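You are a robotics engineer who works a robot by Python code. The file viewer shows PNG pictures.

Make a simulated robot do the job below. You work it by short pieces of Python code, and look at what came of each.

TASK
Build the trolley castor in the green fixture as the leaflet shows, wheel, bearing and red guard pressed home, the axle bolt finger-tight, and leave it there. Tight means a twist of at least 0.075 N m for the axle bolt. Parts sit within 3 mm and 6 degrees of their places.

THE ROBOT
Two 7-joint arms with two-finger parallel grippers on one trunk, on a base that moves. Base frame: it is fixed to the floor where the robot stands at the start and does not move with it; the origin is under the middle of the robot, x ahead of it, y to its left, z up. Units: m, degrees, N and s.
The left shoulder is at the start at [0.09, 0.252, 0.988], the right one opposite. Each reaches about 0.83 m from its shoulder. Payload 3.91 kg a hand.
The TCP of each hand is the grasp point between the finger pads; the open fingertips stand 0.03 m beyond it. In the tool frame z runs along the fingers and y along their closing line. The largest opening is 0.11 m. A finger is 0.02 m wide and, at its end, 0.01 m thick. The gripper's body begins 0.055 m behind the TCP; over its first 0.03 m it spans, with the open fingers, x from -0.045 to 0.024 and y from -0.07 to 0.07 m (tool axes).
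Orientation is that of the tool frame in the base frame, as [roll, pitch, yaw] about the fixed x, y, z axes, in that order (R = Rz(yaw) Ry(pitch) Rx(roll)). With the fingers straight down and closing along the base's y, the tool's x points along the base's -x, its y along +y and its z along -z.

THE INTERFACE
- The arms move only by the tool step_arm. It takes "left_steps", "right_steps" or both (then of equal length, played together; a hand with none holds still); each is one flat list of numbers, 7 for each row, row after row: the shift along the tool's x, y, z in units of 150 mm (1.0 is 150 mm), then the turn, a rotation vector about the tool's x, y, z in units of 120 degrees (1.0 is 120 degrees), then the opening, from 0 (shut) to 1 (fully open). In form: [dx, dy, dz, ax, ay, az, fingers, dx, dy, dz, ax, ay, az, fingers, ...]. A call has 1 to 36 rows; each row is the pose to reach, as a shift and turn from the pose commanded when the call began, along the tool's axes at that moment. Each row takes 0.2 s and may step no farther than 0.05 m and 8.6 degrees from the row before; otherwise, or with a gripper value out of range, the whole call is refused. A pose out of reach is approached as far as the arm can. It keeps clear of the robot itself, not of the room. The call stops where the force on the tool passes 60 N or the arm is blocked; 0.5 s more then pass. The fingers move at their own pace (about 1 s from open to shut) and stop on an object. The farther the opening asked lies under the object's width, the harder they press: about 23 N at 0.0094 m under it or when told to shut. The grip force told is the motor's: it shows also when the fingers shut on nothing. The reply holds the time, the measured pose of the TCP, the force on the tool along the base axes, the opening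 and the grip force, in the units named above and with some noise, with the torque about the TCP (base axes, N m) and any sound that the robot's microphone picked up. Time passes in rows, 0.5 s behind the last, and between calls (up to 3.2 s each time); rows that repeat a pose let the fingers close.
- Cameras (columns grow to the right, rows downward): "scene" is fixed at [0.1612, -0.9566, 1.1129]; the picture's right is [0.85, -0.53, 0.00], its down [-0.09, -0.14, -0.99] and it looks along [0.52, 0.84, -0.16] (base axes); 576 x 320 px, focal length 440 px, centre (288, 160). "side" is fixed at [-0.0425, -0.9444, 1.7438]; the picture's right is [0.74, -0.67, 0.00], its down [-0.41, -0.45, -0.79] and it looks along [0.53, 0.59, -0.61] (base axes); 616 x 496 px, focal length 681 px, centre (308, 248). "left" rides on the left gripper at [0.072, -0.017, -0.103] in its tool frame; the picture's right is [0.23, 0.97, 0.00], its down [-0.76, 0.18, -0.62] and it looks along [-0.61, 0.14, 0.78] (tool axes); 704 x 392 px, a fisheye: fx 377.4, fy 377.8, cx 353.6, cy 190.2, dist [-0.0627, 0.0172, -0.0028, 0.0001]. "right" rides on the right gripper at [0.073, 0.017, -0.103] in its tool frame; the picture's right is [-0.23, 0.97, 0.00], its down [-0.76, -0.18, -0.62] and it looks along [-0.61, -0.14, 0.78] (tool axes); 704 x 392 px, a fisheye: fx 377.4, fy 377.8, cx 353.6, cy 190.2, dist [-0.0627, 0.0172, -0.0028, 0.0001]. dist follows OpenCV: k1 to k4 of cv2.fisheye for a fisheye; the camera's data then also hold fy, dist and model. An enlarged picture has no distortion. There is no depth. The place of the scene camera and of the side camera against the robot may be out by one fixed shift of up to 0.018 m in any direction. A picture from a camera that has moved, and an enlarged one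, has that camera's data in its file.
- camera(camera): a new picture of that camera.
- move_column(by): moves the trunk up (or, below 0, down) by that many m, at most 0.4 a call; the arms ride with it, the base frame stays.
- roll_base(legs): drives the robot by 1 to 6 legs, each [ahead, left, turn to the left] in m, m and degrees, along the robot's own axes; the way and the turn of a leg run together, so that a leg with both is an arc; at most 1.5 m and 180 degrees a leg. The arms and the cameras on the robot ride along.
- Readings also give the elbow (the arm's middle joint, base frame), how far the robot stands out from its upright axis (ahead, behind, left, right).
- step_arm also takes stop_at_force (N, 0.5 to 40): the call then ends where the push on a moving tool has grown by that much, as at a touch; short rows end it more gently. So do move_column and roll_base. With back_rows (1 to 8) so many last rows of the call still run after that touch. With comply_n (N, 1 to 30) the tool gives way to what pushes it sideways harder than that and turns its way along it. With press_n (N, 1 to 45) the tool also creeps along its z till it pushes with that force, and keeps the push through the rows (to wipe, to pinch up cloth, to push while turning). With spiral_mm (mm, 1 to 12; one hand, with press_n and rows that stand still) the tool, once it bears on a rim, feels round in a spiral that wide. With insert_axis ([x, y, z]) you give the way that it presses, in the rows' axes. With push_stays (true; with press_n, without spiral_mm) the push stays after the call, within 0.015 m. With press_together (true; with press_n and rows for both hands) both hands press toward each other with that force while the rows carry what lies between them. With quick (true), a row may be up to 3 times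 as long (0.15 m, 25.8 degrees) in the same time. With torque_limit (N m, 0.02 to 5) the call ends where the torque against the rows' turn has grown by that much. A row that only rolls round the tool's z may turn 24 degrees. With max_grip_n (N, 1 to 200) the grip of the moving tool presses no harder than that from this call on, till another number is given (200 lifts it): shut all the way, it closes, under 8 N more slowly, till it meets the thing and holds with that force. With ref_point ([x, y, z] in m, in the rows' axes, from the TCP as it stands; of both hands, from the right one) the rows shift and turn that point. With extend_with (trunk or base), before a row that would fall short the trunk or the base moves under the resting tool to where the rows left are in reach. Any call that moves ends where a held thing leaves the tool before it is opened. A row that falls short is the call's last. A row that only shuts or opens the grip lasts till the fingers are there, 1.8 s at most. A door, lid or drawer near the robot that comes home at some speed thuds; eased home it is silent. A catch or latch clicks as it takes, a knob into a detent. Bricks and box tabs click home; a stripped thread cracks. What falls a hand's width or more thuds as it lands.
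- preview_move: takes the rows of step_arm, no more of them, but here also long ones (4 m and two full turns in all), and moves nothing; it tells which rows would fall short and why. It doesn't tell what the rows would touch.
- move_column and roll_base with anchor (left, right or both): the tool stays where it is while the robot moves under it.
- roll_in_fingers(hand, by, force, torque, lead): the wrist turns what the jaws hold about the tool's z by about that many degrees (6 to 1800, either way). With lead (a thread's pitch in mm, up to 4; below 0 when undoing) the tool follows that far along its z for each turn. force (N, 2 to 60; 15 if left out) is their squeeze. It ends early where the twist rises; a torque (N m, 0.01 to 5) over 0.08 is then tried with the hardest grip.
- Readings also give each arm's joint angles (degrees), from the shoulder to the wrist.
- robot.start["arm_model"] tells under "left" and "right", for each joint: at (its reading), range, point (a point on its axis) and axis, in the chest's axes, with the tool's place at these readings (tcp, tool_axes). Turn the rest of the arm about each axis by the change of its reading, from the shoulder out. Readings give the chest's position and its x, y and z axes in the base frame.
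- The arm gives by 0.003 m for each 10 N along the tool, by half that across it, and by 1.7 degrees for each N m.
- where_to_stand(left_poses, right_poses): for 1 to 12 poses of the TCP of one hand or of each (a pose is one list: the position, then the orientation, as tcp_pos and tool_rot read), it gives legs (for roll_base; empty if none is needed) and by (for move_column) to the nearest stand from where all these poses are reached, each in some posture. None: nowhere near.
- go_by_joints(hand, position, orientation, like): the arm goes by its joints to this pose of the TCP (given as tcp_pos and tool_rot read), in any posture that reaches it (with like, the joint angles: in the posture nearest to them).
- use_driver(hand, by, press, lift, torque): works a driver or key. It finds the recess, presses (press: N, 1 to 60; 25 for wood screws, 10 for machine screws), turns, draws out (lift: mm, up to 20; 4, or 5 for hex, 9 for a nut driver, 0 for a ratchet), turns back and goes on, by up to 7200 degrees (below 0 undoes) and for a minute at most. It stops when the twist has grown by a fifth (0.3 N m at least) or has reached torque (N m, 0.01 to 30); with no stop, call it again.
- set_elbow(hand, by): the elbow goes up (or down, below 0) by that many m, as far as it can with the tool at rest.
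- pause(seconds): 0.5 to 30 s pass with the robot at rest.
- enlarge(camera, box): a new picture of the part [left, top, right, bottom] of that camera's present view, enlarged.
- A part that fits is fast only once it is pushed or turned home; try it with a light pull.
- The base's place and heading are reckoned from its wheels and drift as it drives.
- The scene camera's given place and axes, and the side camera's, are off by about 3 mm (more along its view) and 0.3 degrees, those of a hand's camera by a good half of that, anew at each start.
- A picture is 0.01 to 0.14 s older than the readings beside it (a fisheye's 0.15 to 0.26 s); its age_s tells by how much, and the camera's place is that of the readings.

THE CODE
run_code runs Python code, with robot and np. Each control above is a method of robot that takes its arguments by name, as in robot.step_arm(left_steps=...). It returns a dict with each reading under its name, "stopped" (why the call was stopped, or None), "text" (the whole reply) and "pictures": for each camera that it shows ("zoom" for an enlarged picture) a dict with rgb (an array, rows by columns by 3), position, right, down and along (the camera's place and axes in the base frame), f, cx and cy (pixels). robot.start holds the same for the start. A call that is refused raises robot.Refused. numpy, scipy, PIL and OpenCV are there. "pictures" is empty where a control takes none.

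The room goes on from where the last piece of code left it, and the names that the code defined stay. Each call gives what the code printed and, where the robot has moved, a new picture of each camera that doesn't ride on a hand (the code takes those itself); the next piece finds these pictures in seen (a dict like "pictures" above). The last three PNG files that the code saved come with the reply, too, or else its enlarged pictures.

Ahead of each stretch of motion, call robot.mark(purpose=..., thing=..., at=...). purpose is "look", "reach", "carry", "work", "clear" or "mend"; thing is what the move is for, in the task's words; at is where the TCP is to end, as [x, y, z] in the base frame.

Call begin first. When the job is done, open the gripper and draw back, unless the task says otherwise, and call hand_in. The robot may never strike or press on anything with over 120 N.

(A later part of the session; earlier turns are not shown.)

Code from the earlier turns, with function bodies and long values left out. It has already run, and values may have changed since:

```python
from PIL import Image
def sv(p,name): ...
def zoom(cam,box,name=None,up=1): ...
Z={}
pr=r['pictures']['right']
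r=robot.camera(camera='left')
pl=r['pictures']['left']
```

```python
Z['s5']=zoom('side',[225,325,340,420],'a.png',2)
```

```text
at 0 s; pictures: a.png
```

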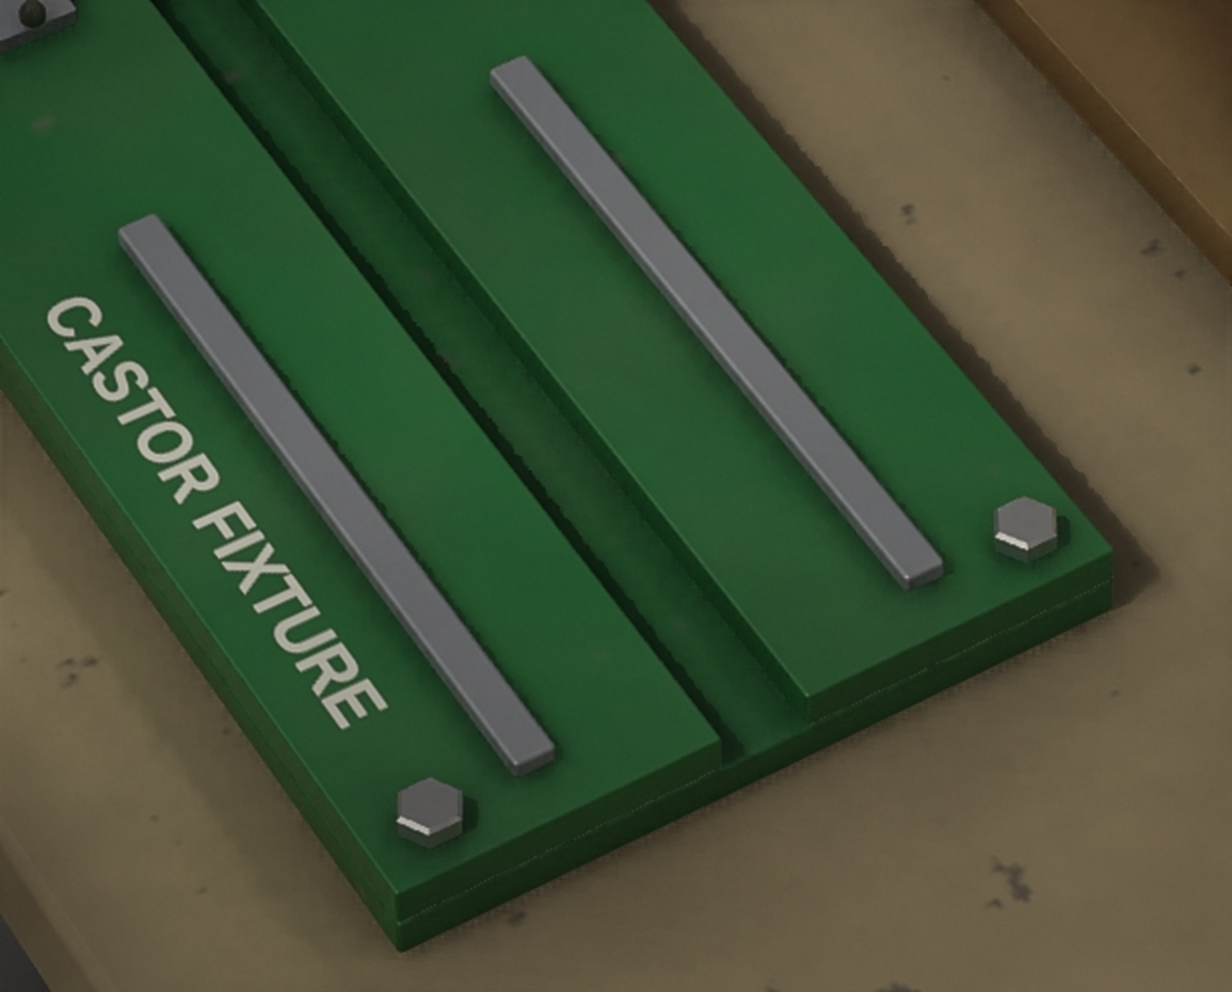

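```python
from scipy.optimize import least_squares
from scipy.spatial.transform import Rotation as Rot
np.set_printoptions(precision=4,suppress=True,linewidth=160)
OBS={
'B_NL':dict(s3=(138,405),c3=(176,114),r1=(998,495),l1=(1112,433)),
'B_FL':dict(s3=(776,157),c3=(589,71),l1=(907,1181),l2=(661,41),s1=(37,835)),
'B_NR':dict(s5=(430,805),c3=(396,502),r2=(173,423)),
'B_FR':dict(s5=(1025,522),s2=(176,869),c3=(939,420),r2=(286,1183),r3=(339,196)),
'F_NL':dict(s3=(51,419),c3=(128,125),r1=(1067,410),l1=(1214,369)),
'F_FL':dict(s3=(812,122),c3=(620,72),l1=(958,1253),l2=(707,108),s1=(73,800)),
'F_NR':dict(s5=(397,894),c3=(349,552),r2=(92,327)),
'F_FR':dict(s5=(1113,549),c3=(1007,449),r2=(237,1234),r3=(296,241),s2=(245,891)),
'G1':dict(s3=(467,673),c3=(300,199),r1=(470,625),l1=(456,296)),
'G2':dict(s3=(564,631),c3=(367,193),r1=(456,727),l1=(437,430)),
'G3':dict(s3=(338,500),c3=(266,147),r1=(747,614),l1=(811,449)),
'G4':dict(s3=(821,526),c3=(541,171),r1=(420,961),l1=(393,750)),
'G5':dict(s3=(915,488),c3=(605,164),r1=(410,1048),l1=(377,862)),
'G6':dict(s3=(781,322),c3=(560,114),r1=(659,1036),l1=(697,986)),
'G7':dict(s3=(420,439),c3=(329,134),l1=(828,596)),
'G8':dict(s3=(668,340),c3=(493,116),l1=(762,894)),
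'G9':dict(s3=(478,514),c3=(346,156),l1=(672,535),r1=(637,721)),
'G10':dict(s3=(729,414),c3=(511,138),l1=(615,836),r1=(594,953)),
'F_gN':dict(s3=(593,540),c3=(408,175),r1=(551,793),l1=(577,592)),
'F_gF':dict(s3=(684,504),c3=(469,168),r1=(537,877),l1=(558,702)),
'F_oN':dict(s5=(720,739),c3=(649,507),r2=(162,767)),
'F_oF':dict(s5=(807,696),c3=(731,492),r2=(182,877)),
'p1':dict(s3=(512,623),c3=(334,177),r1=(481,686),l1=(451,383)),
'p2':dict(s3=(457,504),c3=(329,142),r1=(649,704),l1=(668,512)),
'p3':dict(s3=(566,397),c3=(416,118),l1=(729,736)),
'p4':dict(s3=(748,387),c3=(522,121),r1=(596,979),l1=(601,868)),
'p5':dict(s3=(857,480),c3=(567,150),r1=(433,1008),l1=(390,817)),
'bb1':dict(s1=(62,267),c1=(111,204),l2=(1274,636)),
'bb2':dict(s2=(1006,738),c2=(886,462),r3=(159,907)),
'W1':dict(s2=(637,968),c2=(460,573),l3=(291,187),r3=(33,508)),
'W2':dict(s1=(6,280),c1=(70,219),l2=(1325,606)),
'W3':dict(s1=(544,86),c1=(530,175),l2=(1135,974)),
'W4':dict(s2=(1053,762),c2=(937,491),r3=(132,918)),
'pad1':dict(s2=(615,805),c2=(463,462),l3=(481,354),r3=(222,603)),
'pad2':dict(s2=(357,533),c2=(262,314),l3=(1002,526),r3=(733,582)),
'fk_top':dict(s2=(455,274),c2=(370,76),c1=(968,338),l3=(945,790)),
'fk_low':dict(s2=(447,423),c2=(367,261),c1=(964,601),l3=(1076,684),r3=(818,729)),
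'fk_cF':dict(s2=(743,411),c2=(624,146),l3=(594,785)),
'fk_cN':dict(s2=(604,577),c2=(452,208),l3=(386,514),r3=(296,805)),
'fk_stud':dict(s2=(826,646),c2=(692,324)),
'spacer':dict(s2=(367,266),c1=(898,485),c2=(322,179),r3=(1073,779)),
'bearing':dict(s1=(921,661),c1=(707,357),l2=(278,614),s2=(159,27),c2=(188,90)),
'red':dict(s1=(596,464),c1=(478,261),l2=(655,661)),
'black':dict(s1=(383,209),c1=(357,146),l2=(1013,801)),
'bolt':dict(s1=(1194,668),c1=(895,221),s2=(342,33)),
'hub':dict(s4=(621,413),c4=(559,221),l3=(610,1122)),
}
CAMOF={'s':'side','c':'scene','r':'right','l':'left'}
CN=['side','scene','right','left']
def camRT(p,d):
    R=np.array([p['right'],p['down'],p['along']],float).T
    U,S,Vt=np.linalg.svd(R); R=U@Vt
    return R@Rot.from_rotvec(d[3:]).as_matrix(), np.array(p['position'])+R@d[:3]
def proj(p,d,X):
    R,t=camRT(p,d); q=(np.atleast_2d(X)-t)@R
    return np.c_[p['f']*q[:,0]/q[:,2]+p['cx'],p['f']*q[:,1]/q[:,2]+p['cy']]
def ray(p,d,uv):
    R,t=camRT(p,d); v=R@np.array([(uv[0]-p['cx'])/p['f'],(uv[1]-p['cy'])/p['f'],1]); return t,v/np.linalg.norm(v)
def tri(rays):
    A=sum(np.eye(3)-np.outer(v,v) for t,v in rays); b=sum((np.eye(3)-np.outer(v,v))@t for t,v in rays)
    return np.linalg.solve(A,b)
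D={c:np.zeros(6) for c in CN}
names=list(OBS)
X0=np.array([tri([ray(Z[k],D[CAMOF[k[0]]],np.array(uv)/2) for k,uv in OBS[n].items()]) for n in names])
groups=[[n for n in names if n.startswith(s)] for s in ['B_','F_','G','W']]
def res(x):
    d=x[:24].reshape(4,6); X=x[24:].reshape(-1,3); out=[]
    RT={k:camRT(Z[k],d[CN.index(CAMOF[k[0]])]) for k in Z}
    for i,n in enumerate(names):
        for k,uv in OBS[n].items():
            R,t=RT[k]; q=(X[i]-t)@R; p=Z[k]
            out+=[(p['f']*q[0]/q[2]+p['cx']-uv[0]/2)/0.6,(p['f']*q[1]/q[2]+p['cy']-uv[1]/2)/0.6]
    for j,c in enumerate(CN):
        sp,sr=(0.010,0.3) if j<2 else (0.0015,0.17)
        out+=list(d[j,:3]/sp)+list(d[j,3:]/np.radians(sr))
    for g in groups:
        z=np.array([X[names.index(n),2] for n in g]); out+=list((z-z.mean())/0.0002)
    return np.array(out)
s=least_squares(res,np.r_[np.zeros(24),X0.ravel()],x_scale=0.001,loss='soft_l1')
d=s.x[:24].reshape(4,6); P=dict(zip(names,s.x[24:].reshape(-1,3)))
for j,c in enumerate(CN):
    D[c]=d[j]; k={'side':'s1','scene':'c1','right':'r1','left':'l1'}[c]
    print(c,d[j,:3]*1000,np.degrees(d[j,3:]),'world shift',(camRT(Z[k],d[j])[1]-Z[k]['position'])*1000)
print('rms',np.sqrt(np.mean(s.fun**2)))
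for n in names:
    e=max(np.abs(proj(Z[k],D[CAMOF[k[0]]],P[n])[0]-np.array(uv)/2).max() for k,uv in OBS[n].items())
    print(n,P[n],round(e,1))
```

```text
side [-0.3995  3.5927 -0.3529] [-0.0077  0.0222  0.0871] world shift [-1.9519 -1.5643 -2.6334]
scene [0.2625 7.7049 2.4096] [ 0.0843 -0.0842  0.0092] world shift [ 0.8079  0.802  -7.9965]
right [ 0.0479  0.864  -0.0264] [ 0.047  -0.0132 -0.0329] world shift [ 0.6529 -0.1028  0.5592]
left [ 0.2185 -0.6239 -0.092 ] [-0.046   0.0386  0.1109] world shift [-0.5806  0.0872 -0.3174]
rms 0.5670619745037662
B_NL [ 0.4632 -0.0527  0.8205] 0.3
B_FL [ 0.5775 -0.0736  0.8204] 0.5
B_NR [ 0.4129 -0.3291  0.8205] 0.7
B_FR [ 0.5271 -0.3499  0.8205] 0.4
F_NL [ 0.4536 -0.041   0.8158] 0.6
F_FL [ 0.5908 -0.0661  0.8157] 0.5
F_NR [ 0.3999 -0.3364  0.8157] 0.3
F_FR [ 0.537  -0.3615  0.8159] 0.5
G1 [ 0.4665 -0.1368  0.8194] 0.9
G2 [ 0.4835 -0.1398  0.8195] 0.8
G3 [ 0.4746 -0.0916  0.8195] 0.4
G4 [ 0.528  -0.148   0.8194] 0.6
G5 [ 0.545  -0.1511  0.8195] 1.5
G6 [ 0.5533 -0.1057  0.8196] 0.5
G7 [ 0.4929 -0.0887  0.8195] 0.5
G8 [ 0.537  -0.0967  0.8194] 0.7
G9 [ 0.4896 -0.1095  0.8195] 1.6
G10 [ 0.5333 -0.1174  0.8195] 0.7
F_gN [ 0.5014 -0.1233  0.816 ] 0.6
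F_gF [ 0.5173 -0.1262  0.8159] 0.5
F_oN [ 0.46   -0.3475  0.8158] 0.8
F_oF [ 0.477  -0.3503  0.8158] 0.5
p1 [ 0.476  -0.1363  0.8235] 1.5
p2 [ 0.4855 -0.1088  0.8238] 1.5
p3 [ 0.5135 -0.1005  0.8238] 0.3
p4 [ 0.5366 -0.1181  0.8238] 1.1
p5 [ 0.536  -0.1473  0.8237] 1.2
bb1 [0.6817 0.052  0.8165] 0.4
bb2 [ 0.6925 -0.4431  0.8165] 0.8
W1 [ 0.5864 -0.4311  0.8117] 1.1
W2 [0.6755 0.061  0.8118] 0.2
W3 [0.7885 0.0405 0.8117] 1.0
W4 [ 0.6987 -0.4522  0.8118] 0.8
pad1 [ 0.6117 -0.4003  0.8193] 0.5
pad2 [ 0.629  -0.3024  0.8193] 0.9
fk_top [ 0.6668 -0.2935  0.8699] 0.4
fk_low [ 0.6669 -0.2935  0.8231] 0.4
fk_cF [ 0.6829 -0.3681  0.8693] 0.5
fk_cN [ 0.6216 -0.383   0.8694] 1.0
fk_stud [ 0.6619 -0.4145  0.8447] 0.6
spacer [ 0.6879 -0.2457  0.8276] 0.3
bearing [ 0.7173 -0.1406  0.8215] 0.4
red [ 0.7081 -0.0668  0.8262] 0.4
black [0.7213 0.0069 0.8346] 0.4
bolt [ 0.7121 -0.2109  0.866 ] 0.3
hub [ 0.8356 -0.4433  0.8341] 0.2
at 0 s; pictures: none, as the robot has not moved
```

```python
pins=np.array([P['p%d'%i][:2] for i in range(1,6)])
s_=least_squares(lambda x:np.linalg.norm(pins-x[:2],axis=1)-x[2],[0.5,-0.13,0.03]); print('nest',s_.x,s_.fun)
U=(P['F_NL']-P['F_NR']+P['F_FL']-P['F_FR']); U[2]=0; U/=np.linalg.norm(U); V=np.array([U[1],-U[0],0]); print(U,V,np.degrees(np.arctan2(V[1],V[0])))
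NEST=np.r_[s_.x[:2],0.8195]
for n in names: print(n,np.round([(P[n]-NEST)@U*1000,(P[n]-NEST)@V*1000,P[n][2]*1000],1),end='; ')
def onz(p,d,uv,z):
    t,v=ray(p,d,uv); return t+v*(z-t[2])/v[2]
S0=robot.start['pictures']['side']; C0=robot.start['pictures']['scene']
print()
print('table edge',onz(S0,D['side'],(285,495),0.8),onz(S0,D['side'],(195,367),0.8),onz(C0,D['scene'],(150,198),0.8))
print('leaflet',tri([ray(S0,D['side'],(326,93)),ray(C0,D['scene'],(329,101))]),tri([ray(S0,D['side'],(446,172)),ray(C0,D['scene'],(418,105))]),tri([ray(S0,D['side'],(374,301)),ray(C0,D['scene'],(358,228))]),onz(S0,D['side'],(273,205),0.803))
print('legs',onz(S0,D['side'],(184,457),0.0),onz(C0,D['scene'],(154,303),0.0))
o=[180,0,170]
pw=[0.8356,-0.4433,0.85]+o; pn=[0.508,-0.132,0.86]+o; pb=[0.7213,0.007,0.86]+o; pf=[0.655,-0.385,0.86]+o; pf2=[0.48,-0.31,0.86]+o; pbo=[0.712,-0.211,0.96]+o; pn2=[0.508,-0.132,0.98]+o
print(robot.where_to_stand(right_poses=[pw,pn,pb,pf,pf2,pbo,pn2])['text'])
print(robot.where_to_stand(right_poses=[pw,pn,pf,pf2,pbo,pn2],left_poses=[pb,pn,[0.7173,-0.1406,0.846]+o])['text'])
print(robot.where_to_stand(right_poses=[pn,pf,pf2,pbo,pn2],left_poses=[pb,pn])['text'])
print(robot.where_to_stand(right_poses=[pw])['text'])
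Z['cf']=zoom('scene',[110,20,210,100],'a.png',2)
zoom('side',[0,250,300,496],'b.png',2)
Z['sf']=zoom('side',[170,205,260,295],'c.png',2)
```

```text
nest [ 0.5077 -0.1321  0.0321] [-0.0001  0.0001 -0.     -0.      0.    ]
[0.1789 0.9839 0.    ] [ 0.9839 -0.1789  0.    ] -10.305560074430197
B_NL [ 70.2 -58.  820.5]; B_FL [ 70.   58.2 820.4]; B_NR [-210.8  -58.1  820.5]; B_FR [-210.8   58.1  820.5]; F_NL [ 79.9 -69.5 815.8]; F_FL [ 79.8  69.9 815.7]; F_NR [-220.3  -69.5  815.7]; F_FR [-220.5   69.8  815.9]; G1 [-12.  -39.7 819.4]; G2 [-12.  -22.5 819.5]; G3 [ 33.9 -39.9 819.5]; G4 [-12.1  22.8 819.4]; G5 [-12.   40.1 819.5]; G6 [ 34.1  40.2 819.6]; G7 [ 40.  -22.3 819.5]; G8 [ 40.   22.5 819.4]; G9 [ 19.  -21.8 819.5]; G10 [ 19.   22.5 819.5]; F_gN [  7.5  -7.8 816. ]; F_gF [  7.5   8.3 815.9]; F_oN [-220.5   -8.4  815.8]; F_oF [-220.2    8.8  815.8]; p1 [ -9.9 -30.5 823.5]; p2 [ 18.9 -26.  823.8]; p3 [ 32.1   0.1 823.8]; p4 [ 18.9  25.9 823.8]; p5 [ -9.9  30.6 823.7]; bb1 [212.2 138.3 816.5]; bb2 [-272.9  237.5  816.5]; W1 [-280.2  130.9  811.7]; W2 [219.9 130.6 811.8]; W3 [220.  245.4 811.7]; W4 [-280.8  245.1  811.8]; pad1 [-245.3  150.3  819.3]; pad2 [-145.9  149.8  819.3]; fk_top [-130.4  185.5  869.9]; fk_low [-130.4  185.5  823.1]; fk_cF [-200.9  214.6  869.3]; fk_cN [-226.5  156.9  869.4]; fk_stud [-250.3  202.3  844.7]; spacer [-79.6 197.6 827.6]; bearing [ 29.1 207.7 821.5]; red [100.  185.5 826.2]; black [174.9 185.3 834.6]; bolt [-41.  215.2 866. ]; hub [-247.6  378.3  834.1]; 
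table edge [ 0.3314 -0.4768  0.8   ] [ 0.38  -0.165  0.8  ] [0.463  0.2618 0.8   ]
leaflet [0.9718 0.1156 1.0641] [ 0.8968 -0.2968  1.0672] [ 0.7538 -0.2715  0.8101] [0.8268 0.1456 0.803 ]
legs [0.5094 0.2218 0.    ] [0.6924 1.2221 0.    ]
legs: [[0.075, -0.075, 0.0], [0.0, 0.0, 30.0]]
by: -0.1
legs: [[0.225, -0.15, 0.0]]
by: 0.2
legs: [[0.15, -0.15, 0.0]]
by: 0.1
legs: [[0.225, 0.0, 0.0], [0.0, 0.0, 15.0]]
by: 0.0
at 0 s; pictures: scene, side, a.png, b.png, c.png
```

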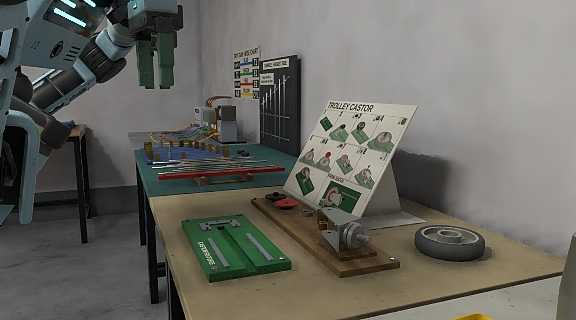

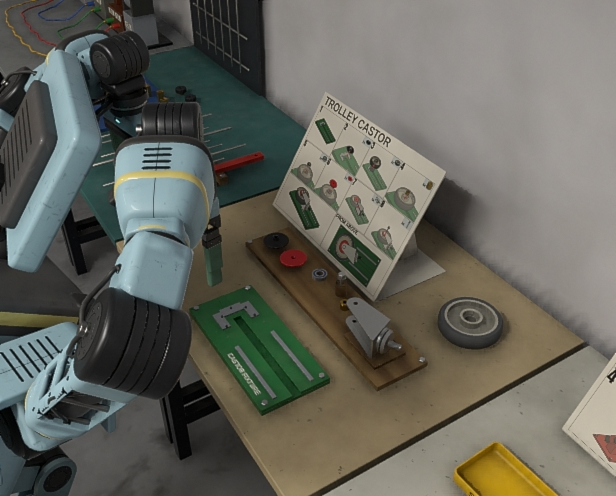

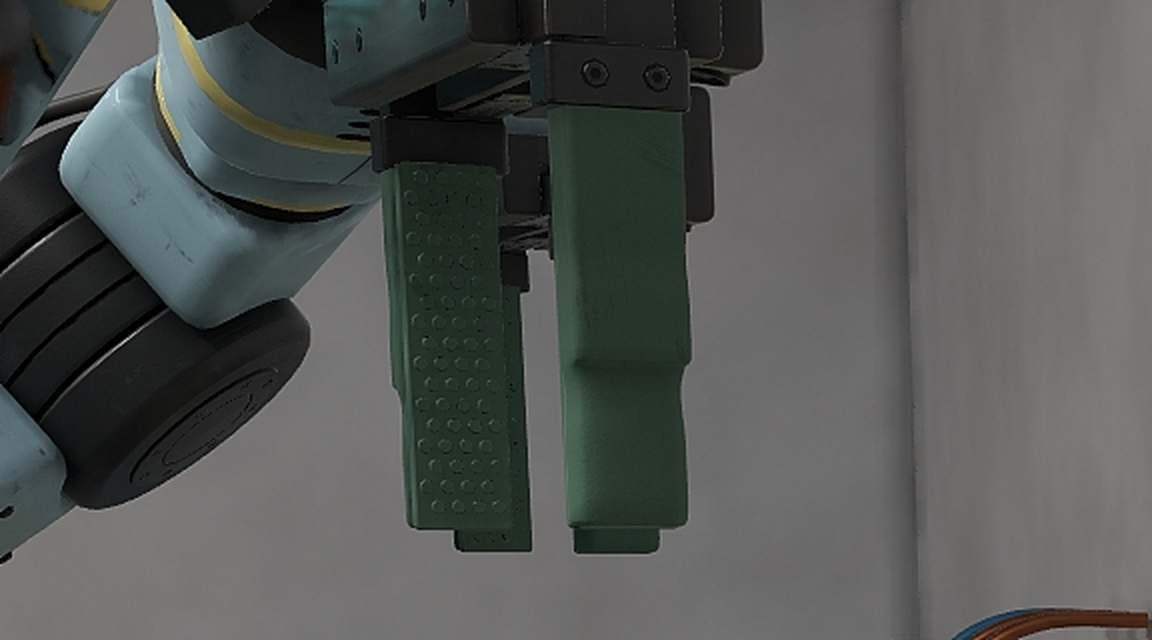

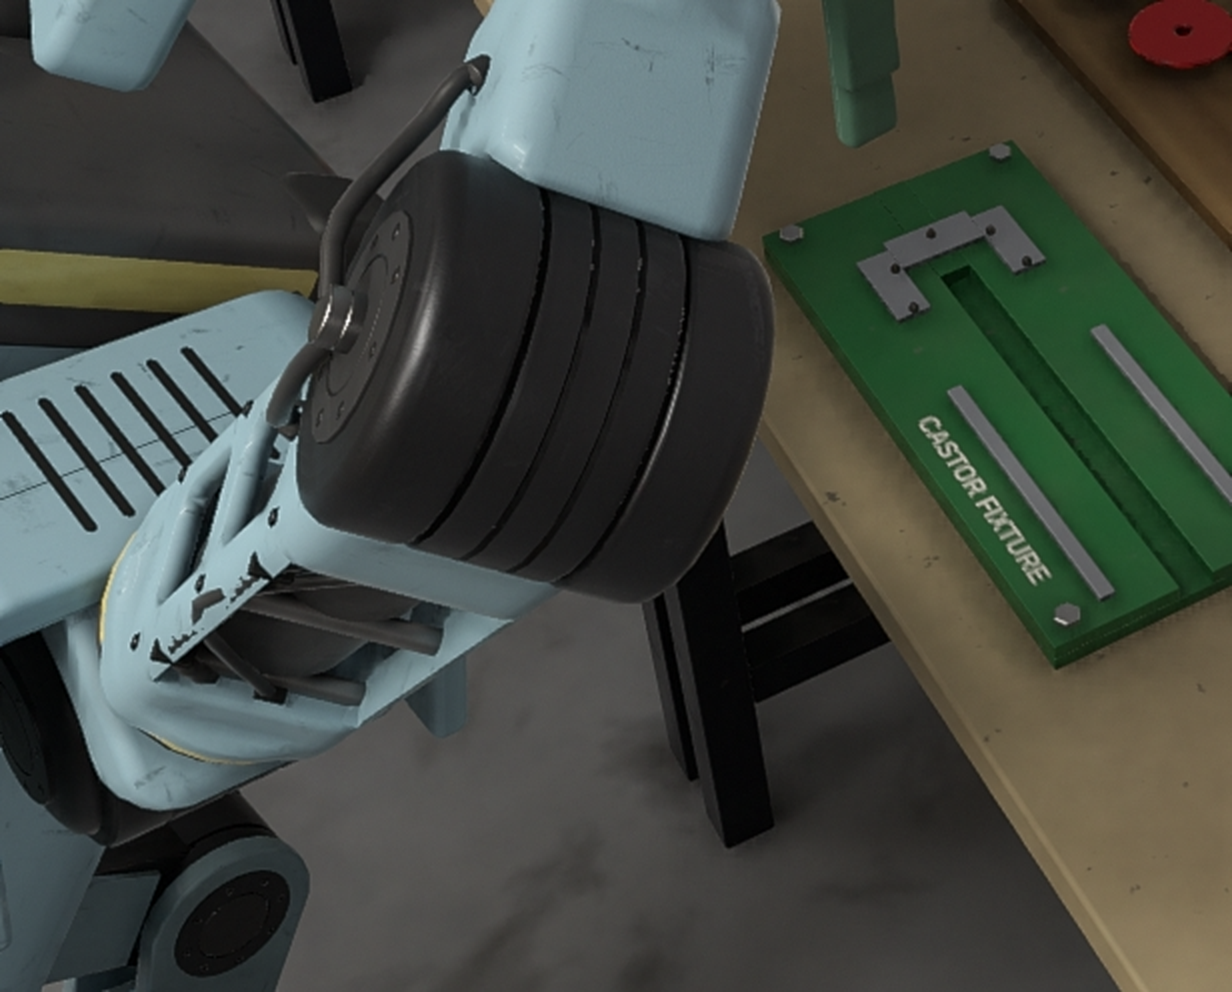

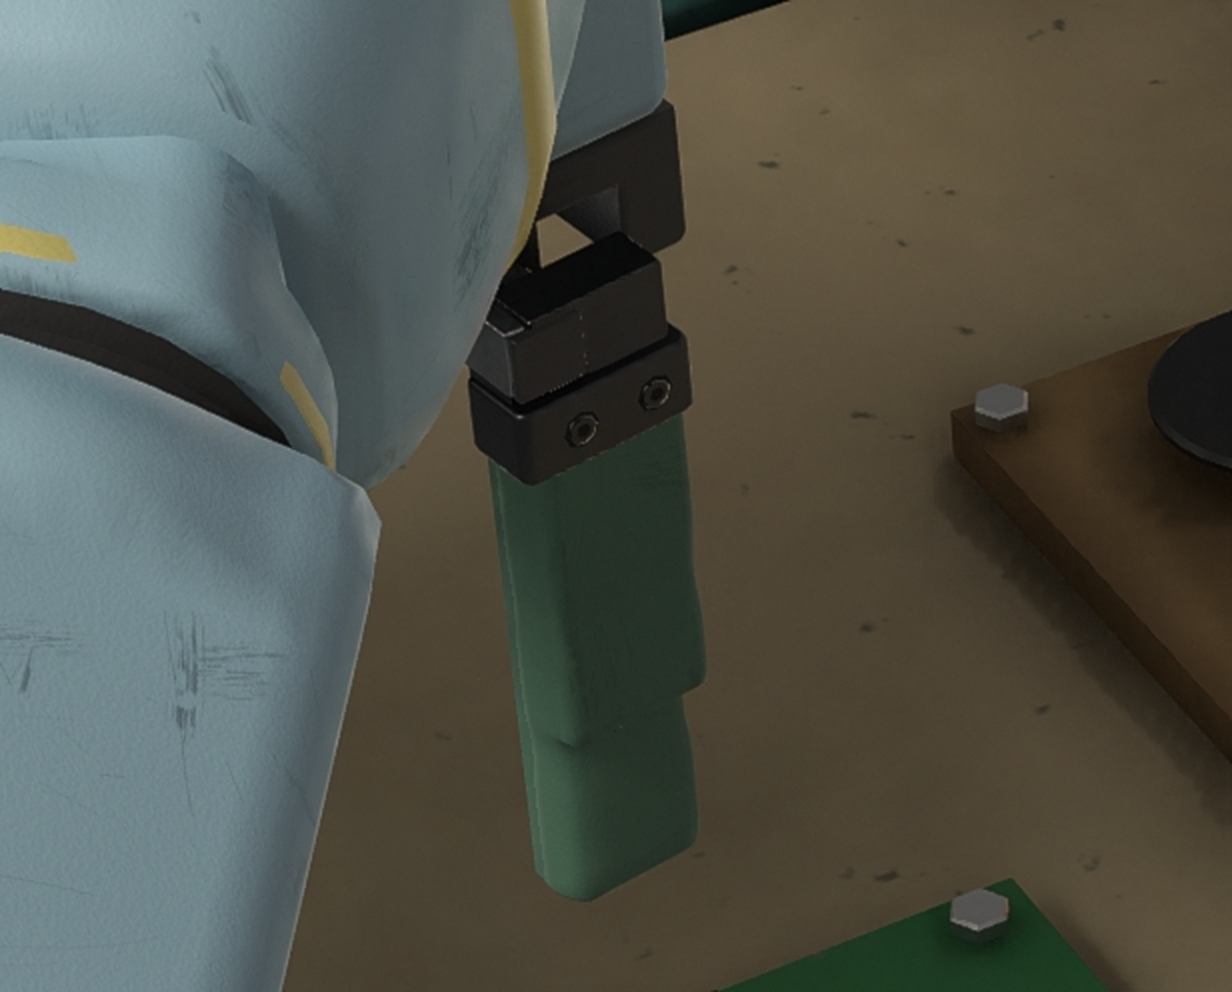

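```python
import cv2
AM=robot.start['arm_model']
def fk(h,q,full=False):
    m=AM[h]; R=np.eye(3); t=np.zeros(3); pts=[]
    for i in range(7):
        a=np.array(m['axis'][i]); a=a/np.linalg.norm(a); p=np.array(m['point'][i])
        pts.append(R@p+t)
        Ri=cv2.Rodrigues(a*np.radians(q[i]-m['at'][i]))[0]
        t=t+R@(p-Ri@p); R=R@Ri
    TA=np.array(m['tool_axes']).T
    if full: return R@np.array(m['tcp'])+t, R@TA, np.array(pts)
    return R@np.array(m['tcp'])+t, R@TA
CP=np.array(robot.start['chest position']); CA=np.array(robot.start['chest axes']).T
p,R=fk('right',AM['right']['at']); print(CA@p+CP, CA@R)
def rpy(o): return Rot.from_euler('xyz',o,degrees=True).as_matrix()
def ik(h,pos,Rt,cp,ca,q0):
    rg=np.array(AM[h]['range']); mid=rg.mean(1); hw=(rg[:,1]-rg[:,0])/2
    def f(q):
        p,R=fk(h,q); p=ca@p+cp; R=ca@R
        return np.r_[(p-pos)*1000,cv2.Rodrigues(R@Rt.T)[0].ravel()*300,((q-mid)/hw)**3*1.0]
    s=least_squares(f,np.clip(q0,rg[:,0]+.1,rg[:,1]-.1),bounds=(rg[:,0],rg[:,1]),max_nfev=150)
    return s.x,np.linalg.norm(s.fun[:6]),np.min(hw-np.abs(s.x-mid)),ca@fk(h,s.x,True)[2][3]+cp
# circle fitting
def circ(c,n,r,N=120):
    n=np.array(n,float); n/=np.linalg.norm(n); a=np.cross(n,[0,1,0]) if abs(n[1])<.9 else np.cross(n,[0,0,1]); a/=np.linalg.norm(a); b=np.cross(n,a)
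    th=np.linspace(0,2*np.pi,N); return np.array(c)+r*(np.outer(np.cos(th),a)+np.outer(np.sin(th),b))
def onplane(p,d,uv,c,n):
    t,v=ray(p,d,uv); return t+v*((c-t)@n)/(v@n)
WO=[('s4',0,[(484,392),(758,432),(600,321),(645,505)]),('c4',0,[(413,205),(704,240),(520,177),(600,266)]),('l3',0,[(516,1092),(703,1152),(560,1064),(655,1181)]),
('s4',1,[(296,380),(944,478),(560,212),(680,648)]),('c4',1,[(220,205),(907,280),(440,137),(690,346)]),('l3',1,[(391,1035),(490,971),(720,1247)])]
def f(x):
    n=np.array([x[3],x[4],1]); n/=np.linalg.norm(n); out=[]
    for k,j,uvs in WO:
        c=x[:3]+n*(x[7] if j else 0)
        for uv in uvs: out.append(np.linalg.norm(onplane(Z[k],D[CAMOF[k[0]]],np.array(uv)/2,c,n)-c)-x[5+j])
    return np.array(out)*1000
s=least_squares(f,np.r_[P['hub'],0.08,-0.05,0.019,0.045,-0.003],x_scale=0.01); print(s.x,np.abs(s.fun).max())
WC=s.x[:3]; WN=np.array([s.x[3],s.x[4],1]); WN/=np.linalg.norm(WN); print('tilt',np.degrees(np.arccos(WN[2])),'az',np.degrees(np.arctan2(WN[1],WN[0])))
def overlay(p,d,curves,name,up=2,crop=None):
    im=np.array(Image.fromarray(p['rgb']).resize((p['rgb'].shape[1]*up,p['rgb'].shape[0]*up),Image.LANCZOS))
    cols=[(255,255,0),(0,255,255),(255,0,255),(0,255,0),(255,128,0),(255,255,255)]
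    for i,c in enumerate(curves):
        for q in proj(p,d,c)*up-0.5: cv2.circle(im,(int(round(q[0]*8)),int(round(q[1]*8))),8,cols[i%6],-1,cv2.LINE_AA,3)
    if crop: im=im[crop[1]:crop[3],crop[0]:crop[2]]
    if name: Image.fromarray(im).save(name)
    return im
cs=[circ(WC,WN,s.x[5]),circ(WC+WN*s.x[7],WN,s.x[6]),circ(WC-WN*0.016,WN,0.055),circ(WC-WN*0.016,WN,0.05),circ(WC-WN*0.012,WN,s.x[5]),circ(WC-WN*0.009,WN,0.016,40)]
overlay(Z['s4'],D['side'],cs,'a.png'); overlay(Z['c4'],D['scene'],cs,'b.png');
```

```text
[ 0.3552 -0.2466  1.1358] [[-0.9999  0.      0.0006]
 [ 0.      1.     -0.0001]
 [-0.0006 -0.0001 -0.9999]]
[ 0.8359 -0.443   0.8341 -0.0049  0.011   0.0216  0.0509 -0.0025] 0.43179283005324864
tilt 0.6909508122913994 az 113.75838006576375
at 0 s; pictures: a.png, b.png
```

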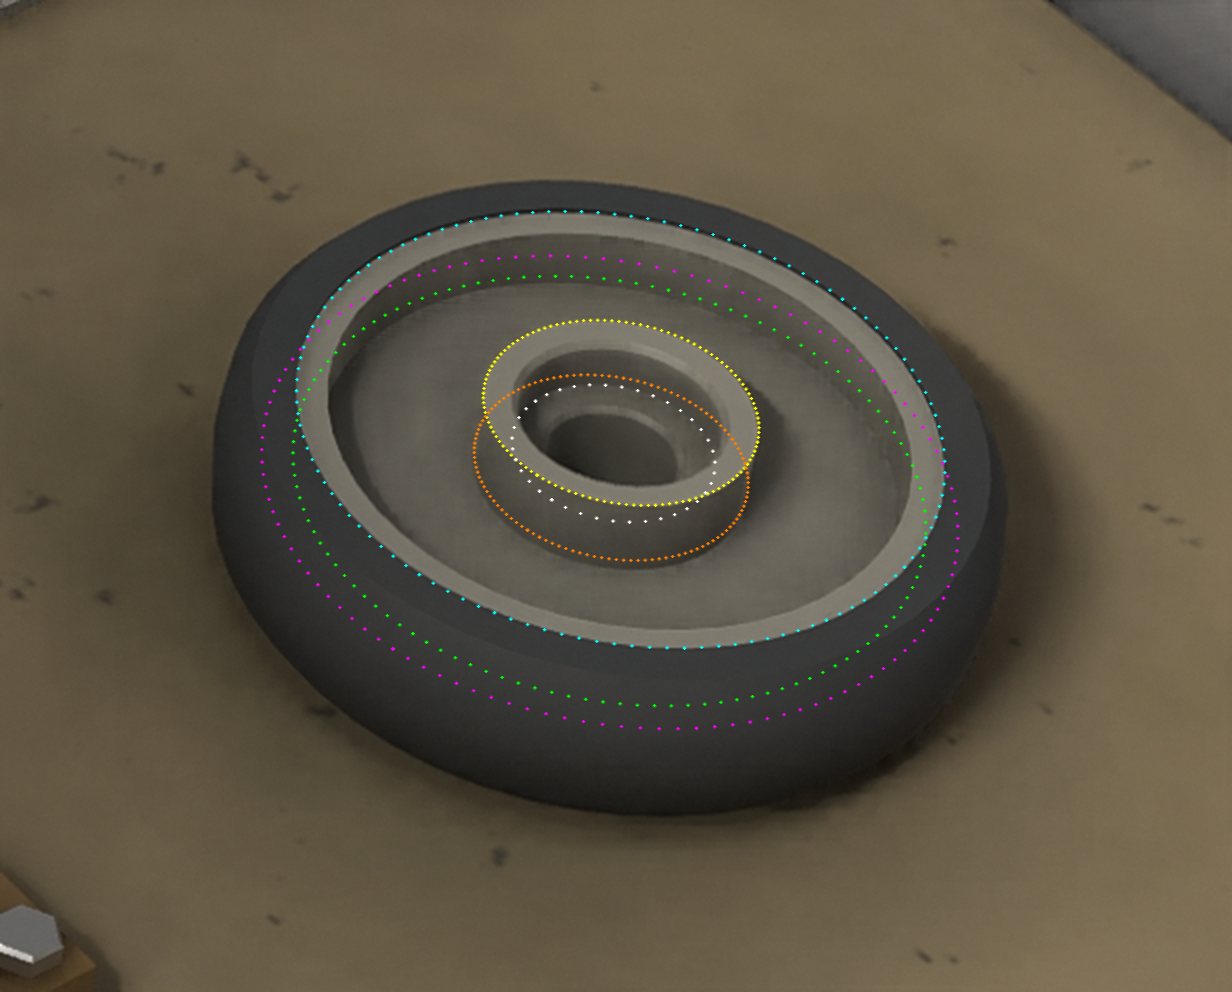

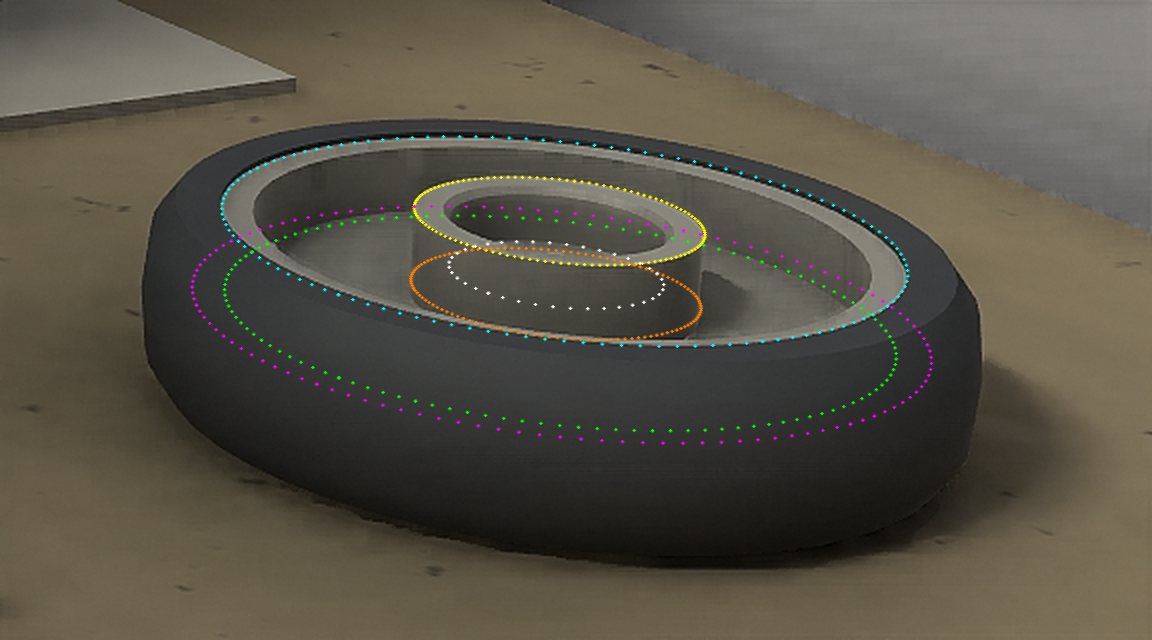

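```python
def stand(bx,by,hd,dz=0,pitch=36.4,cx=0.0774):
    Rz=Rot.from_euler('z',hd,degrees=True).as_matrix()
    return np.array([bx,by,0])+Rz@np.array([cx,0,0.9996+dz]), Rz@Rot.from_euler('y',pitch,degrees=True).as_matrix()
T={'right':dict(wheel=[0.836,-0.443,0.853],nest=[0.508,-0.132,0.875],nestup=[0.508,-0.132,0.98],spacer=[0.688,-0.246,0.852],fork=[0.655,-0.385,0.865],fork2=[0.475,-0.32,0.86],bolt=[0.712,-0.211,0.96],black=[0.721,0.007,0.857]),
'left':dict(black=[0.721,0.007,0.857],nest=[0.508,-0.132,0.855],nest2=[0.508,-0.132,0.92],bearing=[0.717,-0.141,0.846])}
for st in [(0.18,-0.12,0),(0.2,-0.1,0),(0.15,-0.14,10),(0.2,-0.12,0,0.1,30,0.07)]:
    cp,ca=stand(*st); print(st)
    for h in T:
        for n,p in T[h].items():
            q,e,m,el=ik(h,np.array(p),rpy([180,0,170]),cp,ca,np.array(AM[h]['at']))
            print('  ',h,n,np.round(q),round(e,1),round(m),np.round(el,2))
```

```text
(0.18, -0.12, 0)
   right wheel [ -36.  143.   66.   66.  -72.   85. -145.] 0.0 4 [ 0.55 -0.55  1.06]
   right nest [-36. 147.  90. 136. -73.  78. -68.] 76.5 0 [ 0.56 -0.53  1.08]
   right nestup [-16. 147.  90. 128. -53.  79. -76.] 73.9 0 [ 0.51 -0.53  1.17]
   right spacer [-42. 147.  84. 105. -80.  88. -98.] 0.0 0 [ 0.56 -0.53  1.05]
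   right fork [ -15.  128.   55.  117.  -71.   77. -114.] 0.0 19 [ 0.46 -0.62  1.11]
   right fork2 [-31. 128.  83. 144. -70.  86. -80.] 33.2 0 [ 0.48 -0.62  1.07]
   right bolt [ -33.  147.   90.  100.  -71.   93. -102.] 44.1 0 [ 0.55 -0.53  1.09]
   right black [-47. 147.  90. 112. -86.  71. -90.] 211.1 0 [ 0.57 -0.53  1.02]
   left black [135.  31. -91.  97.  98. -92.  57.] 0.0 23 [0.57 0.28 1.03]
   left nest [135.  10. -86. 123. 100. -90. 103.] 0.0 21 [0.6  0.16 1.04]
   left nest2 [143.  11. -81. 120. 110. -92. 101.] 0.0 23 [0.59 0.16 1.09]
   left bearing [133.   8. -91.  82.  97. -91.  64.] 0.0 24 [0.61 0.15 1.03]
(0.2, -0.1, 0)
   right wheel [ -33.  139.   63.   72.  -71.   83. -144.] 0.0 8 [ 0.55 -0.55  1.07]
   right nest [-34. 147.  90. 139. -72.  79. -65.] 62.2 0 [ 0.57 -0.51  1.09]
   right nestup [-13. 147.  90. 131. -51.  79. -74.] 57.2 0 [ 0.52 -0.51  1.18]
   right spacer [-30. 144.  71. 111. -74.  79. -99.] 0.0 3 [ 0.56 -0.52  1.09]
   right fork [  -2.  129.   39.  121.  -67.   70. -118.] 0.0 18 [ 0.45 -0.6   1.15]
   right fork2 [-38. 123.  92. 144. -68.  93. -82.] 52.8 0 [ 0.49 -0.61  1.04]
   right bolt [ -32.  147.   90.  101.  -70.   96. -100.] 21.8 0 [ 0.57 -0.51  1.1 ]
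   right black [-47. 147.  90. 114. -85.  72. -89.] 190.1 0 [ 0.59 -0.51  1.02]
   left black [135.  29. -91. 101.  98. -92.  61.] 0.0 23 [0.6  0.29 1.03]
   left nest [137.   6. -87. 123. 101. -87. 107.] 0.0 21 [0.62 0.15 1.05]
   left nest2 [145.   6. -81. 119. 111. -90. 104.] 0.0 25 [0.61 0.16 1.1 ]
   left bearing [134.   5. -91.  84.  98. -90.  68.] 0.0 25 [0.62 0.15 1.03]
(0.15, -0.14, 10)
   right wheel [ -29.  133.   56.   70.  -69.   82. -143.] 0.0 14 [ 0.55 -0.56  1.07]
   right nest [-37. 147.  90. 132. -74.  83. -61.] 38.8 0 [ 0.59 -0.48  1.07]
   right nestup [-19. 147.  90. 125. -55.  85. -68.] 38.7 0 [ 0.55 -0.48  1.16]
   right spacer [-27. 139.  66. 108. -73.  78. -99.] 0.0 8 [ 0.56 -0.52  1.1 ]
   right fork [   2.  124.   33.  119.  -68.   72. -115.] 0.0 23 [ 0.46 -0.61  1.14]
   right fork2 [-37. 119.  90. 144. -70.  93. -77.] 43.0 0 [ 0.51 -0.61  1.04]
   right bolt [ -22.  147.   74.   93.  -64.   91. -103.] 0.0 0 [ 0.57 -0.48  1.13]
   right black [-47. 147.  90. 105. -86.  76. -88.] 159.3 0 [ 0.6  -0.47  1.02]
   left black [134.  14. -92.  77.  97. -92.  43.] 0.0 23 [0.51 0.23 1.03]
   left nest [137.   4. -89. 112. 101. -88.  88.] 0.0 27 [0.52 0.18 1.05]
   left nest2 [146.   5. -86. 109. 111. -89.  85.] 0.0 24 [0.51 0.18 1.1 ]
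   left bearing [133.  -8. -90.  60.  96. -92.  48.] 0.0 15 [0.53 0.1  1.02]
(0.2, -0.12, 0, 0.1, 30, 0.07)
   right wheel [ -48.  142.   59.   71.  -73.   71. -142.] 0.0 5 [ 0.56 -0.56  1.13]
   right nest [-66. 147.  89. 139. -97.  83. -64.] 79.6 0 [ 0.58 -0.53  1.06]
   right nestup [-41. 147.  90. 137. -72.  77. -66.] 77.9 0 [ 0.57 -0.53  1.19]
   right spacer [-55. 147.  76. 109. -90.  78. -95.] 0.0 0 [ 0.58 -0.53  1.11]
   right fork [ -16.  145.   24.  121.  -70.   45. -114.] 0.0 2 [ 0.51 -0.55  1.27]
   right fork2 [-60. 129.  78. 144. -95.  84. -77.] 48.5 0 [ 0.52 -0.61  1.08]
   right bolt [-52. 147.  90. 106. -83.  89. -97.] 29.9 0 [ 0.58 -0.53  1.13]
   right black [-66. 147.  89. 114. -98.  68. -89.] 208.2 0 [ 0.58 -0.53  1.06]
   left black [115.  32. -90. 101.  85. -88.  59.] 0.0 27 [0.58 0.28 1.06]
   left nest [116.   9. -96. 126.  83. -87. 107.] 0.0 18 [0.62 0.16 1.06]
   left nest2 [125.   9. -89. 126.  94. -88. 107.] 0.0 18 [0.62 0.16 1.12]
   left bearing [117.   8. -96.  85.  88. -84.  67.] 0.0 31 [0.62 0.15 1.07]
at 0 s; pictures: none, as the robot has not moved
```

```python
T={'right':dict(wheel=[0.836,-0.443,0.853],wheelup=[0.82,-0.44,0.93],nest=[0.508,-0.132,0.875],nestup=[0.508,-0.132,0.97],spacer=[0.688,-0.246,0.852],bearing=[0.717,-0.141,0.846],fork=[0.655,-0.378,0.865],fork2=[0.477,-0.304,0.86],fork3=[0.492,-0.22,0.86],bolt=[0.712,-0.211,0.96]),
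'left':dict(black=[0.721,0.007,0.857],red=[0.708,-0.067,0.85],nest=[0.508,-0.132,0.855],bearing=[0.717,-0.141,0.846],bolt=[0.712,-0.211,0.96])}
for st in [(0.14,-0.03,5),(0.15,-0.02,0),(0.13,-0.07,10),(0.11,-0.09,15)]:
    cp,ca=stand(*st); print(st)
    for h in T:
        for n,p in T[h].items():
            q,e,m,el=ik(h,np.array(p),rpy([180,0,180]),cp,ca,np.array(AM[h]['at']))
            print('  ',h,n,np.round(q),round(e,1),round(m),np.round(el,2))
```

```text
(0.14, -0.03, 5)
   right wheel [ -38.  137.   67.   49.  -73.   88. -172.] 0.0 0 [ 0.53 -0.46  1.05]
   right wheelup [ -28.  137.   62.   51.  -69.   94. -171.] 0.0 1 [ 0.51 -0.46  1.09]
   right nest [-22. 142.  74. 135. -69.  76. -84.] 0.0 5 [ 0.51 -0.43  1.13]
   right nestup [ -8. 142.  76. 128. -52.  82. -92.] 0.0 5 [ 0.47 -0.44  1.18]
   right spacer [ -24.  133.   60.  105.  -73.   78. -124.] 0.0 14 [ 0.49 -0.48  1.1 ]
   right bearing [ -40.  147.   79.   93.  -79.   86. -116.] 0.0 0 [ 0.56 -0.4   1.05]
   right fork [   4.  121.   28.  109.  -68.   74. -142.] 0.0 26 [ 0.4  -0.54  1.13]
   right fork2 [ -30.  101.   82.  144.  -74.   95. -109.] 20.0 0 [ 0.37 -0.59  1.02]
   right fork3 [-13. 124.  61. 144. -71.  77. -95.] 4.6 0 [ 0.45 -0.52  1.11]
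   right bolt [ -11.  144.   56.   92.  -57.   84. -131.] 0.0 3 [ 0.49 -0.43  1.17]
   left black [134.   5. -91.  70.  97. -92.  60.] 0.0 23 [0.54 0.26 1.03]
   left red [133.  -6. -91.  62.  96. -92.  63.] 0.0 17 [0.54 0.19 1.03]
   left nest [137.  -9. -89.  97. 101. -88. 101.] 0.0 14 [0.54 0.18 1.05]
   left bearing [132. -23. -90.  37.  95. -93.  56.] 2.8 0 [0.52 0.1  1.02]
   left bolt [146. -23. -90.  42. 107. -92.  61.] 58.7 0 [0.5  0.1  1.09]
(0.15, -0.02, 0)
   right wheel [ -48.  142.   90.   45.  -90.   95. -172.] 5.0 0 [ 0.52 -0.45  1.01]
   right wheelup [ -41.  142.   91.   45.  -89.  103. -172.] 1.0 0 [ 0.52 -0.45  1.05]
   right nest [-24. 146.  76. 133. -69.  76. -86.] 0.0 1 [ 0.5  -0.43  1.13]
   right nestup [-10. 146.  79. 126. -53.  82. -95.] 0.0 1 [ 0.46 -0.44  1.18]
   right spacer [ -25.  139.   60.  102.  -70.   76. -127.] 0.0 8 [ 0.49 -0.47  1.11]
   right bearing [ -48.  147.   90.   96.  -85.   90. -116.] 25.7 0 [ 0.54 -0.43  1.02]
   right fork [  -3.  127.   34.  107.  -65.   72. -145.] 0.0 20 [ 0.4  -0.53  1.14]
   right fork2 [   1.  111.   46.  144.  -72.   82. -113.] 10.4 0 [ 0.34 -0.57  1.09]
   right fork3 [-14. 129.  62. 143. -71.  74. -96.] 0.0 1 [ 0.43 -0.51  1.12]
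   right bolt [ -23.  146.   72.   89.  -65.   91. -129.] 0.0 1 [ 0.5  -0.43  1.13]
   left black [135.  13. -92.  79.  98. -92.  67.] 0.0 23 [0.57 0.28 1.03]
   left red [133.   2. -91.  71.  97. -92.  70.] 0.0 23 [0.57 0.21 1.03]
   left nest [137.  -5. -89. 101. 101. -88. 106.] 0.0 18 [0.57 0.17 1.05]
   left bearing [132. -14. -90.  50.  95. -93.  64.] 0.0 9 [0.56 0.12 1.02]
   left bolt [146. -23. -90.  37. 107. -96.  62.] 34.3 0 [0.52 0.07 1.09]
(0.13, -0.07, 10)
   right wheel [ -32.  132.   57.   58.  -69.   85. -166.] 0.0 6 [ 0.53 -0.49  1.06]
   right wheelup [ -23.  132.   56.   59.  -68.   92. -165.] 0.0 7 [ 0.52 -0.49  1.1 ]
   right nest [-23. 143.  75. 134. -69.  76. -79.] 0.0 4 [ 0.54 -0.43  1.13]
   right nestup [ -9. 143.  77. 127. -53.  82. -87.] 0.0 4 [ 0.5  -0.44  1.18]
   right spacer [ -20.  132.   54.  107.  -71.   76. -120.] 0.0 15 [ 0.51 -0.49  1.11]
   right bearing [ -34.  147.   71.   94.  -74.   81. -113.] 0.0 0 [ 0.57 -0.41  1.08]
   right fork [   7.  118.   26.  113.  -69.   75. -136.] 0.0 29 [ 0.42 -0.57  1.12]
   right fork2 [ -37.  103.   90.  144.  -72.   97. -102.] 30.6 0 [ 0.42 -0.6   1.02]
   right fork3 [-16. 126.  65. 144. -71.  77. -87.] 6.4 0 [ 0.49 -0.52  1.11]
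   right bolt [ -18.  140.   66.   93.  -63.   90. -123.] 0.0 7 [ 0.52 -0.45  1.14]
   left black [134.   1. -91.  63.  97. -93.  52.] 0.0 22 [0.51 0.23 1.03]
   left red [133.  -9. -90.  56.  96. -93.  55.] 0.0 14 [0.51 0.17 1.02]
   left nest [137.  -8. -89.  98. 101. -88.  95.] 0.0 15 [0.51 0.18 1.05]
   left bearing [132. -23. -90.  38.  95. -92.  52.] 10.8 0 [0.49 0.09 1.02]
   left bolt [146. -23. -90.  43. 108. -91.  57.] 63.6 0 [0.48 0.09 1.09]
(0.11, -0.09, 15)
   right wheel [ -29.  128.   53.   58.  -69.   84. -165.] 0.0 7 [ 0.53 -0.5   1.06]
   right wheelup [ -19.  128.   51.   60.  -67.   92. -164.] 0.0 8 [ 0.52 -0.5   1.1 ]
   right nest [-21. 140.  71. 133. -69.  76. -78.] 0.0 7 [ 0.54 -0.43  1.13]
   right nestup [  0. 143.  65. 126. -49.  77. -90.] 0.0 4 [ 0.48 -0.44  1.21]
   right spacer [ -17.  129.   51.  107.  -71.   76. -119.] 0.0 18 [ 0.52 -0.49  1.11]
   right bearing [ -33.  143.   68.   93.  -74.   80. -113.] 0.0 4 [ 0.57 -0.41  1.08]
   right fork [  12.  114.   22.  114.  -71.   78. -134.] 0.0 30 [ 0.43 -0.58  1.11]
   right fork2 [-38. 100.  91. 144. -73.  98. -99.] 30.4 0 [ 0.43 -0.6   1.01]
   right fork3 [-11. 124.  59. 144. -71.  76. -86.] 4.0 0 [ 0.49 -0.52  1.12]
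   right bolt [  -2.  145.   40.   93.  -49.   77. -131.] 0.0 2 [ 0.5  -0.43  1.2 ]
   left black [133.  -9. -89.  46.  94. -94.  40.] 0.0 14 [0.47 0.18 1.02]
   left red [132. -20. -88.  38.  93. -94.  43.] 0.0 3 [0.46 0.12 1.02]
   left nest [137. -10. -89.  92. 100. -89.  87.] 0.0 13 [0.46 0.17 1.05]
   left bearing [132. -23. -90.  41.  95. -89.  49.] 38.6 0 [0.46 0.1  1.02]
   left bolt [146. -23. -90.  45. 108. -88.  54.] 88.5 0 [0.44 0.1  1.09]
at 0 s; pictures: none, as the robot has not moved
```

```python
ST=dict(robot.start)
def upd(r,show=True):
    global ST
    ST.update({k:v for k,v in r.items() if k!='pictures'})
    if show: print(r['text'])
    return r
robot.mark(purpose='reach',thing='black guard and wheel',at=[0.585,0.03,1.13])
r=upd(robot.roll_base(legs=[[0.158,-0.014,2.3]]))
pr=robot.camera(camera='right')['pictures']['right']; pl=robot.camera(camera='left')['pictures']['left']
Image.fromarray(np.vstack([pr['rgb'],pl['rgb']])).save('c.png')
```

```text
t: 1.8
left_tcp_pos: [0.588, 0.031, 1.1295]
left_tool_rot: [-180.0, 0.0, -177.4]
left_wrist_force: [-0.3, -0.4, 0.6]
left_moment: [0.03, -0.02, 0.02]
left_opening: 0.11
left_finger_force: 0.0
left_joint angles: [159.3, 11.2, -73.4, 80.3, 121.1, -115.2, 81.2]
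left_elbow: [0.5122, 0.294, 1.1773]
right_tcp_pos: [0.522, -0.2423, 1.1357]
right_tool_rot: [180.0, 0.1, -177.5]
right_wrist_force: [0.3, -0.4, 0.6]
right_moment: [0.0, 0.02, 0.0]
right_opening: 0.1101
right_finger_force: 0.0
right_joint angles: [26.6, 136.7, 52.4, 107.1, -34.0, 101.7, -129.8]
right_elbow: [0.3277, -0.4665, 1.2366]
trunk travel left (down, up): [-0.246, 0.268]
robot x, y, heading: [0.1557, -0.0111, 2.7]
stands out: [0.479, 0.321, 0.361, 0.543]
chest position: [0.2317, -0.008, 0.9993]
chest axes: [[0.8038, 0.0346, -0.5939], [-0.043, 0.9991, 0.0], [0.5934, 0.0255, 0.8045]]
at 2 s; pictures: scene, side, c.png
```

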